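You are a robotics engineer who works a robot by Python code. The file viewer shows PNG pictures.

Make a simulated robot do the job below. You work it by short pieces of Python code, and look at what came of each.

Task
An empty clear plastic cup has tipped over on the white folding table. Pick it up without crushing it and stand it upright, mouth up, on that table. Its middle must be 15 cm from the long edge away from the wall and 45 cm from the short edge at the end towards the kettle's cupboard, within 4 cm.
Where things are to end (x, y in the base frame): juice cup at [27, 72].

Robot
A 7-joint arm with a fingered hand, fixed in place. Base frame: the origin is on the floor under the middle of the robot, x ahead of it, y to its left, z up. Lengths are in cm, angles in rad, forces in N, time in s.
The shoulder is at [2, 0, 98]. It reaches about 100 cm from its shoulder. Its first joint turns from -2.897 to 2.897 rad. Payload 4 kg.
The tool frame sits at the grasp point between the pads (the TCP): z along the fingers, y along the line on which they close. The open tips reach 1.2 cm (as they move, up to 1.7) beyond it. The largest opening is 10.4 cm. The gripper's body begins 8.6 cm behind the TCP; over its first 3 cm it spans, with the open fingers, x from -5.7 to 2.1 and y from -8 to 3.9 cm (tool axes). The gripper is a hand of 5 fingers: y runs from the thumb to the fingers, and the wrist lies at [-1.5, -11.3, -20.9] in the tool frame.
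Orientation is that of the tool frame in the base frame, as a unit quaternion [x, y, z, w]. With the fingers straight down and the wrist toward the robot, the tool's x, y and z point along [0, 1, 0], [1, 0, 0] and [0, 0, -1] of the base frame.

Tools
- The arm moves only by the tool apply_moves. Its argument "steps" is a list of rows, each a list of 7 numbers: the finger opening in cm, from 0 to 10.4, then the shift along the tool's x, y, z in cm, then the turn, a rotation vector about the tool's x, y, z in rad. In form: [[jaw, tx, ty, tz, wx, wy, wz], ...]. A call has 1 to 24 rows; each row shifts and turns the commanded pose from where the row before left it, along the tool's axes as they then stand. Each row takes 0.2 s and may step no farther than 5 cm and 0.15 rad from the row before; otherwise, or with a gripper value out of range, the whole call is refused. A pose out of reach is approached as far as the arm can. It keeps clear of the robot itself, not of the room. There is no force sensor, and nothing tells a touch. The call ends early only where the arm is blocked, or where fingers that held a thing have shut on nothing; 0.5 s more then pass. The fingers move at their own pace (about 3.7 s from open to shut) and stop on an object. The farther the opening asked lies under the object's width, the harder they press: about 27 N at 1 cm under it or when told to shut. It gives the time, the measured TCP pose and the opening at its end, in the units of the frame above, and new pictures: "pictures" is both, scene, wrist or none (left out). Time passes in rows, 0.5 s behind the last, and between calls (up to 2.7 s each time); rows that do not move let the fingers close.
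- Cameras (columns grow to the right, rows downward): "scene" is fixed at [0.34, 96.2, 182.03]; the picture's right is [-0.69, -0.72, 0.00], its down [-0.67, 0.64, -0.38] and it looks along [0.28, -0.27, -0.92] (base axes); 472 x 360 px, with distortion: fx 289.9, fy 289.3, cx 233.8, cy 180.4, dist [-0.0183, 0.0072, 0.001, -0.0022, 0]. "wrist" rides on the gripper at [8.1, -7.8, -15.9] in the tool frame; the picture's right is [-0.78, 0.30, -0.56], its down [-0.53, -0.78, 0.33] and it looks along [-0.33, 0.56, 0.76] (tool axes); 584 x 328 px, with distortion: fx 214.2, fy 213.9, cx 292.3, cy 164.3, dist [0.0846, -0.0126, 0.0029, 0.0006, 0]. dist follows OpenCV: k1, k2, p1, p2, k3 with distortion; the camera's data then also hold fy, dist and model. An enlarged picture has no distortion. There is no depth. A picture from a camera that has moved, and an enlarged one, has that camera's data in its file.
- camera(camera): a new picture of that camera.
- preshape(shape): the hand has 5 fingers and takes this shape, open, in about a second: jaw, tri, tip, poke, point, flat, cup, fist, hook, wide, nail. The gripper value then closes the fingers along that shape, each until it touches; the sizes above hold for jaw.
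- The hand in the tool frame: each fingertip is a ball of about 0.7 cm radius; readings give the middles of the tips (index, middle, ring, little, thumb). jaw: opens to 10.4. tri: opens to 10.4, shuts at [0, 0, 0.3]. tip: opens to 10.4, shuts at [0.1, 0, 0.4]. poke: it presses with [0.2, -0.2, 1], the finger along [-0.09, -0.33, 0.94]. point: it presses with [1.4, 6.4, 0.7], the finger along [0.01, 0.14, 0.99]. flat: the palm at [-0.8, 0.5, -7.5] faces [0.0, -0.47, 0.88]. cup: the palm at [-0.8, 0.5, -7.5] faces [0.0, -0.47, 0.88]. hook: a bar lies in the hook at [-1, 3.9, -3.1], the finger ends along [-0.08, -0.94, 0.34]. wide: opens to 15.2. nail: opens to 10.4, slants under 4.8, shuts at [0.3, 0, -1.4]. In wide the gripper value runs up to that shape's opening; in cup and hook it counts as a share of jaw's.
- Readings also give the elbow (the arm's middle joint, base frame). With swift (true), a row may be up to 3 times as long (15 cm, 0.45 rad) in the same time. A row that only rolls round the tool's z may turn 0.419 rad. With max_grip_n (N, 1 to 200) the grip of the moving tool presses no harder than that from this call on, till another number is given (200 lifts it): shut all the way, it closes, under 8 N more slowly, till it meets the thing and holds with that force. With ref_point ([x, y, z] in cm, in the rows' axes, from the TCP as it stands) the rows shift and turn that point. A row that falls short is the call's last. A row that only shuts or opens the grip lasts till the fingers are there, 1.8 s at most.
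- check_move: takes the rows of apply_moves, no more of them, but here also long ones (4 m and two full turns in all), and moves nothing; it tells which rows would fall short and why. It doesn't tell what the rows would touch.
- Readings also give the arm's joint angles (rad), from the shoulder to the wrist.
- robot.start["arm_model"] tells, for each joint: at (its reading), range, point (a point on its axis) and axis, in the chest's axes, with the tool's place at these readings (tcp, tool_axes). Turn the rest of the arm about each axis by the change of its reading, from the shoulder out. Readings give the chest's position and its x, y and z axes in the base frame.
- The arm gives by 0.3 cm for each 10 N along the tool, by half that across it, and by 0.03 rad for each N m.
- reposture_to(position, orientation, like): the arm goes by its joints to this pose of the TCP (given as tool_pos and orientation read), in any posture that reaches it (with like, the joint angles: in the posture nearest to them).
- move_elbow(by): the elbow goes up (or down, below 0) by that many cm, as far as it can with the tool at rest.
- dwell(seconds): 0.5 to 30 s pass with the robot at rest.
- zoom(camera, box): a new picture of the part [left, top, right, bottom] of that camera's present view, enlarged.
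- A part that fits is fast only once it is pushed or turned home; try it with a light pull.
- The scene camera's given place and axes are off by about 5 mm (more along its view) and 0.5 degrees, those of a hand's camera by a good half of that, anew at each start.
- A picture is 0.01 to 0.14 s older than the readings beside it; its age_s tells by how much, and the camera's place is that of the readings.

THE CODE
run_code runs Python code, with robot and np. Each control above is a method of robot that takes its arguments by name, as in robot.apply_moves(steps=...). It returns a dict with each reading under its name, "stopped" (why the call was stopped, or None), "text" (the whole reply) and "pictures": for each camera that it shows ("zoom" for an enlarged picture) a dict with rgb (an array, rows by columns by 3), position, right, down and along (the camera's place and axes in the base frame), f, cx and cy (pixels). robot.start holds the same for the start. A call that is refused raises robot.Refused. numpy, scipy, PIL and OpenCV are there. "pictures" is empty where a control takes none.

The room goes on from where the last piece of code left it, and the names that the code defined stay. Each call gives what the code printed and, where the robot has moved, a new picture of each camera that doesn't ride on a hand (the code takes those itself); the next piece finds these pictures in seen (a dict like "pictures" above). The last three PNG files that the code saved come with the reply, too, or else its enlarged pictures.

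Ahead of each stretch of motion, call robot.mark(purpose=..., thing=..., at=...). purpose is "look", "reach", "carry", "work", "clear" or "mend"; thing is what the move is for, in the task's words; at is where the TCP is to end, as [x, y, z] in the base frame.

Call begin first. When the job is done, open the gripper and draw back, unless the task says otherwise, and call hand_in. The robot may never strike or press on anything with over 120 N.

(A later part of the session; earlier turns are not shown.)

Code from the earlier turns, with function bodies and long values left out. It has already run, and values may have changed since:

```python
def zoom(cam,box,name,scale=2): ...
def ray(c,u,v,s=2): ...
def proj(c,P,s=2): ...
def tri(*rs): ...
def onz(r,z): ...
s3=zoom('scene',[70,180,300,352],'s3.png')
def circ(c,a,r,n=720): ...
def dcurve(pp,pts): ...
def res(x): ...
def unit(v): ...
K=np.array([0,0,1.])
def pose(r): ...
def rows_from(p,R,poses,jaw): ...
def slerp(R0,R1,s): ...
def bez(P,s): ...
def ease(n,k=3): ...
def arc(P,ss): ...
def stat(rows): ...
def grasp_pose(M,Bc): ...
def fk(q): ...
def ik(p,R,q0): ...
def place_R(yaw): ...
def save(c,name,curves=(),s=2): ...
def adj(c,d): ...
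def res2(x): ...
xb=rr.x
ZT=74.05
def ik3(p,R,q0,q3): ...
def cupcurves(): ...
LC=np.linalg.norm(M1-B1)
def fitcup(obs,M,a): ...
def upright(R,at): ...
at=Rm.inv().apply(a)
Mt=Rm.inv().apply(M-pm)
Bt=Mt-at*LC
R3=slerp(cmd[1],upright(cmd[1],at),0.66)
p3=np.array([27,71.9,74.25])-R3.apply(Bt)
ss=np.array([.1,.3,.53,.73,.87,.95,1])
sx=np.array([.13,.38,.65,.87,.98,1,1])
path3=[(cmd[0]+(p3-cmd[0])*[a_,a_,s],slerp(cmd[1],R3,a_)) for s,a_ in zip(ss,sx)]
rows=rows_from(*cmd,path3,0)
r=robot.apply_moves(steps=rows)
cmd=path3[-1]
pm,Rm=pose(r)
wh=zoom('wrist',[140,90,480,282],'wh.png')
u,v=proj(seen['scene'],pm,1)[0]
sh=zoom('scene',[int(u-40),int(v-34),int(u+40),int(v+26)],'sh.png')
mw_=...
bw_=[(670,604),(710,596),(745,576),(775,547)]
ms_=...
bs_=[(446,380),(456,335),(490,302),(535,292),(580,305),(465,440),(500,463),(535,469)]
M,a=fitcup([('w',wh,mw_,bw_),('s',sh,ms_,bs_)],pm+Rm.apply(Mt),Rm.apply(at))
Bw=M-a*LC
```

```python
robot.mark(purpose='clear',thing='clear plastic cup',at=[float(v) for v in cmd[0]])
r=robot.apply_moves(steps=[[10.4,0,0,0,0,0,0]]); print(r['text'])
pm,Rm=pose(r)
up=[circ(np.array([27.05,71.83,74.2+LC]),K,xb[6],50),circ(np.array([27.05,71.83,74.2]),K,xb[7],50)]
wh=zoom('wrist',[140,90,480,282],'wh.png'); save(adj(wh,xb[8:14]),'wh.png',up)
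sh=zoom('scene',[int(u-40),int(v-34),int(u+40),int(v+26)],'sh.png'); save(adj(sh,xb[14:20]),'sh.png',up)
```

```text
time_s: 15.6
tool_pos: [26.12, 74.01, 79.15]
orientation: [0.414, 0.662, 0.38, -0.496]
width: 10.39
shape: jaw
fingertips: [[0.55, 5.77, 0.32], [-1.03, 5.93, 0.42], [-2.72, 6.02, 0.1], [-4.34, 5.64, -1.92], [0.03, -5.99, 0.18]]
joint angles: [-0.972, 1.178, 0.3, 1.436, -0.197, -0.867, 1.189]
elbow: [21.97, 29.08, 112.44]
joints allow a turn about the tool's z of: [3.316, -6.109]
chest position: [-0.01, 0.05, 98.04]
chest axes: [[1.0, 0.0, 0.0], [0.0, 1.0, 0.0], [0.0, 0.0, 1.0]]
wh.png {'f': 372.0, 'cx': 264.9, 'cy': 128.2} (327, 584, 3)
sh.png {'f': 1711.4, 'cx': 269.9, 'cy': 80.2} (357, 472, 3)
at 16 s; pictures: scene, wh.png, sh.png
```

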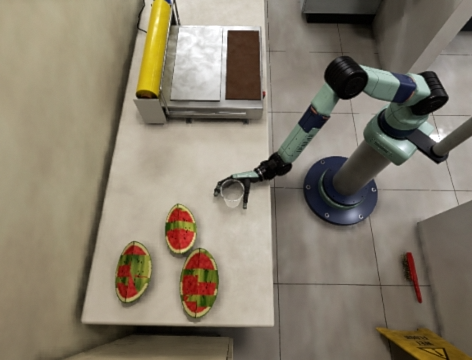

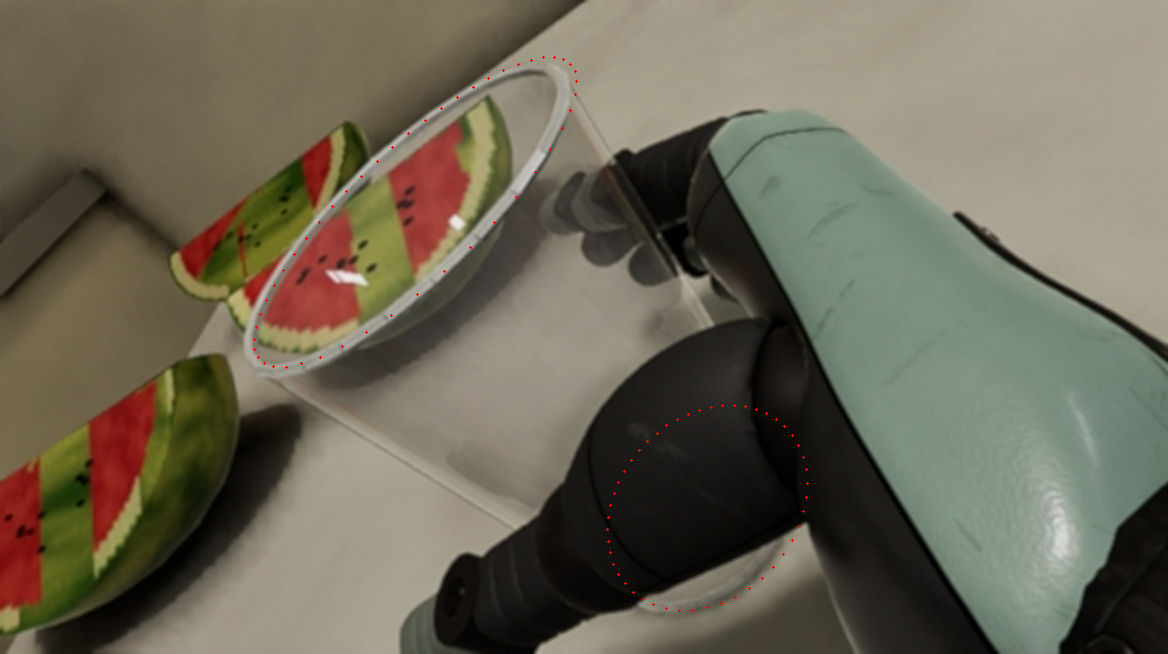

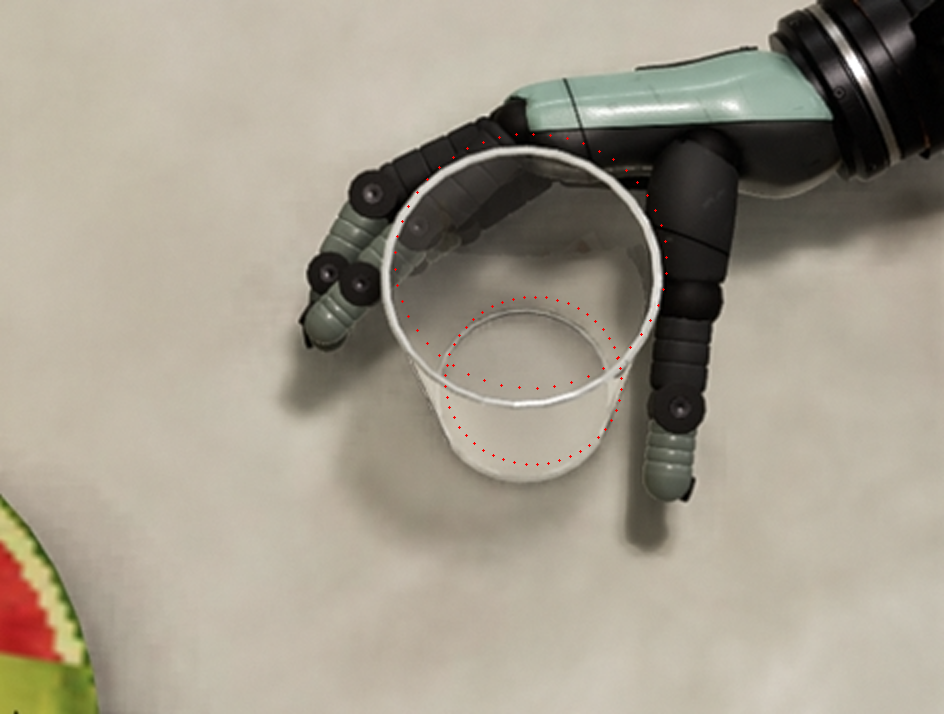

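```python
mw_=[(545,69),(565,88),(555,135),(520,190),(470,248),(420,293),(370,330),(320,358),(280,371),(252,355),(258,315),(290,258),(335,200),(385,152),(440,110),(495,80)]
bw_=[(650,608),(700,607),(745,583),(780,545)]
ms_=[(524,148),(580,161),(625,195),(652,245),(657,295),(640,345),(595,386),(520,404),(465,392),(420,360),(395,320),(387,275),(398,228),(428,186),(472,158)]
bs_=[(440,390),(452,350),(485,320),(525,310),(570,322),(600,350),(480,472),(525,482),(570,470)]
M,a=fitcup([('w',wh,mw_,bw_),('s',sh,ms_,bs_)],np.array([27,72,85.5]),unit([.01,.01,1])); Bw=M-a*LC
print(M,np.degrees(np.arccos(a[2])),Bw)
back=-unit(cmd[1].apply([0,0,1])*[1,1,0]); side=unit(np.cross(K,back)); print(back,side,cmd[1].apply([0,1,0]))
pe=cmd[0]+back*16+K*9
P=arc([cmd[0],cmd[0]+back*7+K*1.2+side*.3,cmd[0]+back*13+K*2.5,pe],ease(9,3))
mg=9
for p in [cmd[0]]+P:
    t=p+cmd[1].apply(r['fingertips']); h=t[:,2]-Bw[2]; g=np.linalg.norm(t[:,:2]-((M+Bw)/2)[:2],axis=1)-(3+1.15*h/LC)-.7; print(p,g); mg=min(mg,g.min())
rows=rows_from(*cmd,[(p,cmd[1]) for p in P],10.4); stat(rows)
ck=robot.check_move(steps=rows)['text']; print(ck)
if mg>0.7 and 'every row is in reach' in ck:
    robot.mark(purpose='clear',thing='clear plastic cup',at=[float(v) for v in pe])
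    r=robot.apply_moves(steps=rows); print(r['text']); cmd=(pe,cmd[1])
    cv=[circ(M,a,xb[6],50),circ(Bw,a,xb[7],50)]
    wh=zoom('wrist',[130,150,370,285],'wh.png'); save(adj(wh,xb[8:14]),'wh.png',cv)
    sh=zoom('scene',[int(u-40),int(v-34),int(u+40),int(v+26)],'sh.png'); save(adj(sh,xb[14:20]),'sh.png',cv)
```

```text
res 1.3119216525494592 off [-0.069  0.201 -0.012]
[26.936 72.126 85.479] 0.2521617329689033 [26.902 72.162 74.107]
[ 0.348 -0.938  0.   ] [ 0.938  0.348 -0.   ] [0.926 0.366 0.095]
[26.134 74.027 79.247] [1.855 2.204 2.39  2.101 2.237]
[26.4   73.389 79.367] [1.613 1.997 2.26  2.23  2.006]
[27.033 71.836 79.672] [1.327 1.792 2.243 2.818 1.767]
[27.995 69.371 80.241] [1.8   2.34  3.022 4.323 2.339]
[28.998 66.67  81.098] [3.301 3.851 4.66  6.417 3.938]
[29.916 64.095 82.343] [5.217 5.752 6.609 8.601 5.93 ]
[30.713 61.804 84.11 ] [ 7.075  7.594  8.468 10.583  7.841]
[31.294 60.138 86.156] [ 8.432  8.94   9.819 11.995  9.222]
[31.588 59.314 87.617] [ 9.08   9.583 10.463 12.663  9.874]
[31.695 59.024 88.247] [ 9.3    9.801 10.682 12.889 10.093]
9 rows; max step 3.0061642105193025 0.0
every row is in reach
fingertips at the last pose, as now bent (base frame): [[36.9, 61.6, 89.3], [37.2, 61.4, 87.6], [37.7, 60.9, 86.2], [38.4, 58.7, 85.0], [26.1, 57.1, 87.6]]
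time_s: 17.9
tool_pos: [31.72, 59.1, 88.15]
orientation: [0.415, 0.662, 0.379, -0.496]
width: 10.39
shape: jaw
fingertips: [[0.55, 5.77, 0.32], [-1.03, 5.93, 0.42], [-2.7, 6.06, -0.02], [-4.34, 5.64, -1.92], [0.03, -5.99, 0.18]]
joint angles: [-0.709, 0.827, 0.269, 1.874, -0.435, -0.955, 1.367]
elbow: [23.36, 17.94, 123.75]
joints allow a turn about the tool's z of: [3.665, -6.283]
chest position: [-0.01, 0.05, 98.04]
chest axes: [[1.0, 0.0, 0.0], [0.0, 1.0, 0.0], [0.0, 0.0, 1.0]]
wh.png {'f': 533.5, 'cx': 390.6, 'cy': 35.4} (327, 584, 3)
sh.png {'f': 1711.4, 'cx': 269.9, 'cy': 80.2} (357, 472, 3)
at 18 s; pictures: scene, wh.png, sh.png
```

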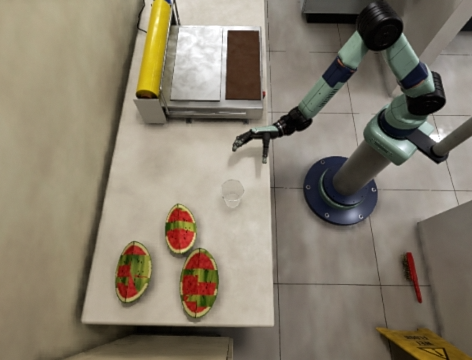

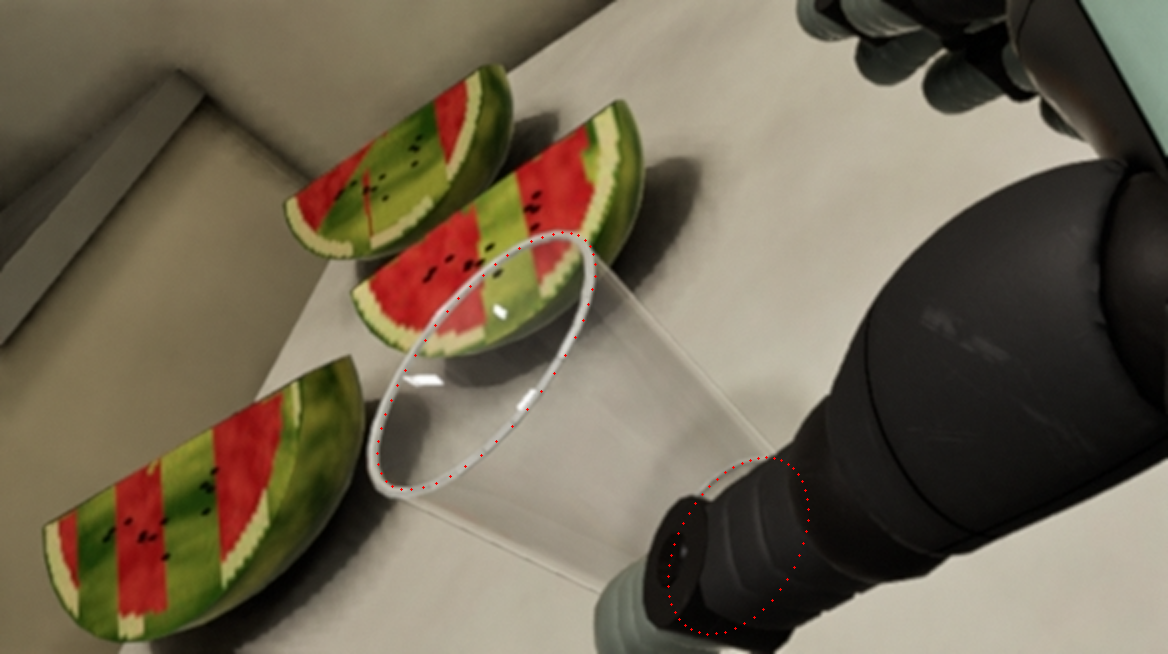

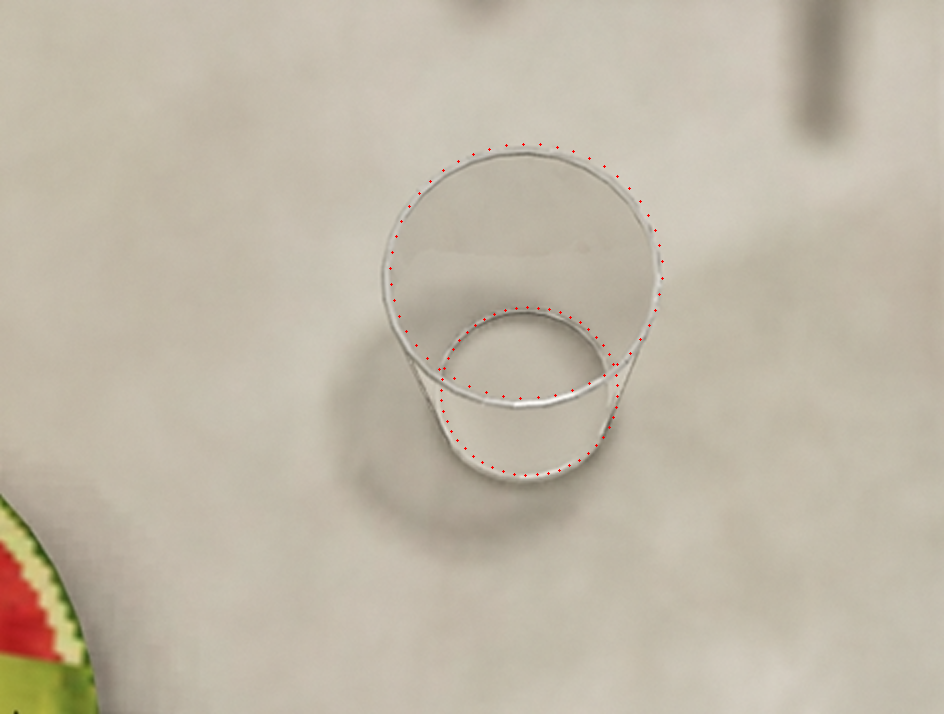

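```python
c3=adj(s3,xb[14:20]); A=onz(ray(c3,836,602),ZT); B=onz(ray(c3,45,587),ZT); C=onz(ray(c3,819,5),ZT)
c=onz(ray(adj(sh,xb[14:20]),526,396),ZT)
print('cup',c,'from long edge',np.linalg.norm(np.cross(c-A,unit(C-A))),'from short edge',np.linalg.norm(np.cross(c-A,unit(B-A))))
s4=zoom('scene',[70,180,300,352],'s4.png')
```

```text
cup [26.835 72.362 74.05 ] from long edge 14.843744450093569 from short edge 43.93910030408591
s4.png {'f': 592.0, 'cx': 335.3, 'cy': 2.5} (357, 472, 3)
at 18 s; pictures: s4.png
```

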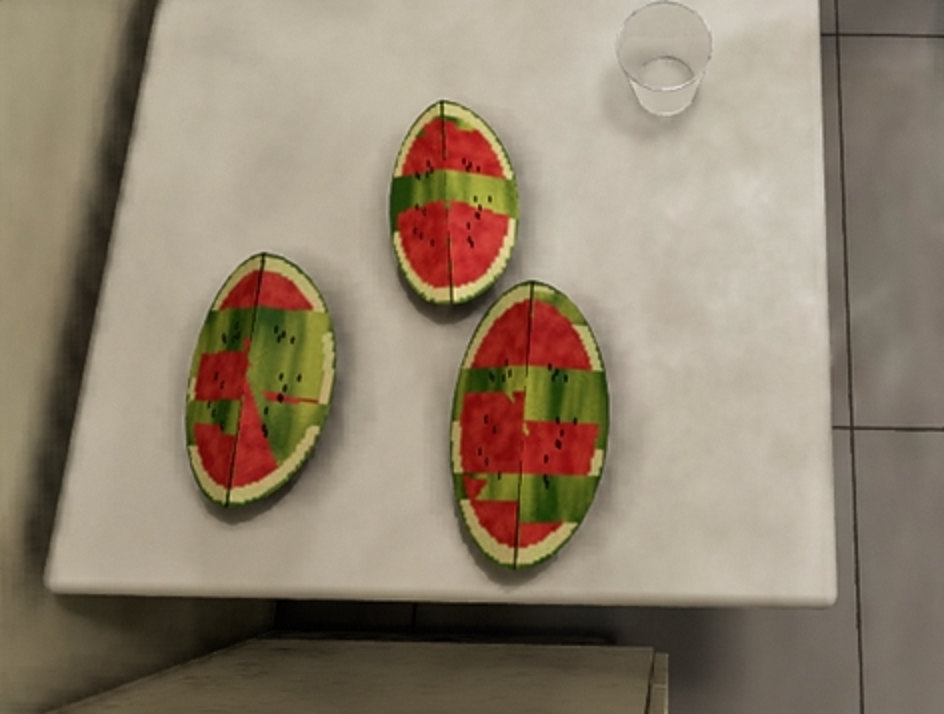

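Request:
hand_in()

```text
Handed in.
```

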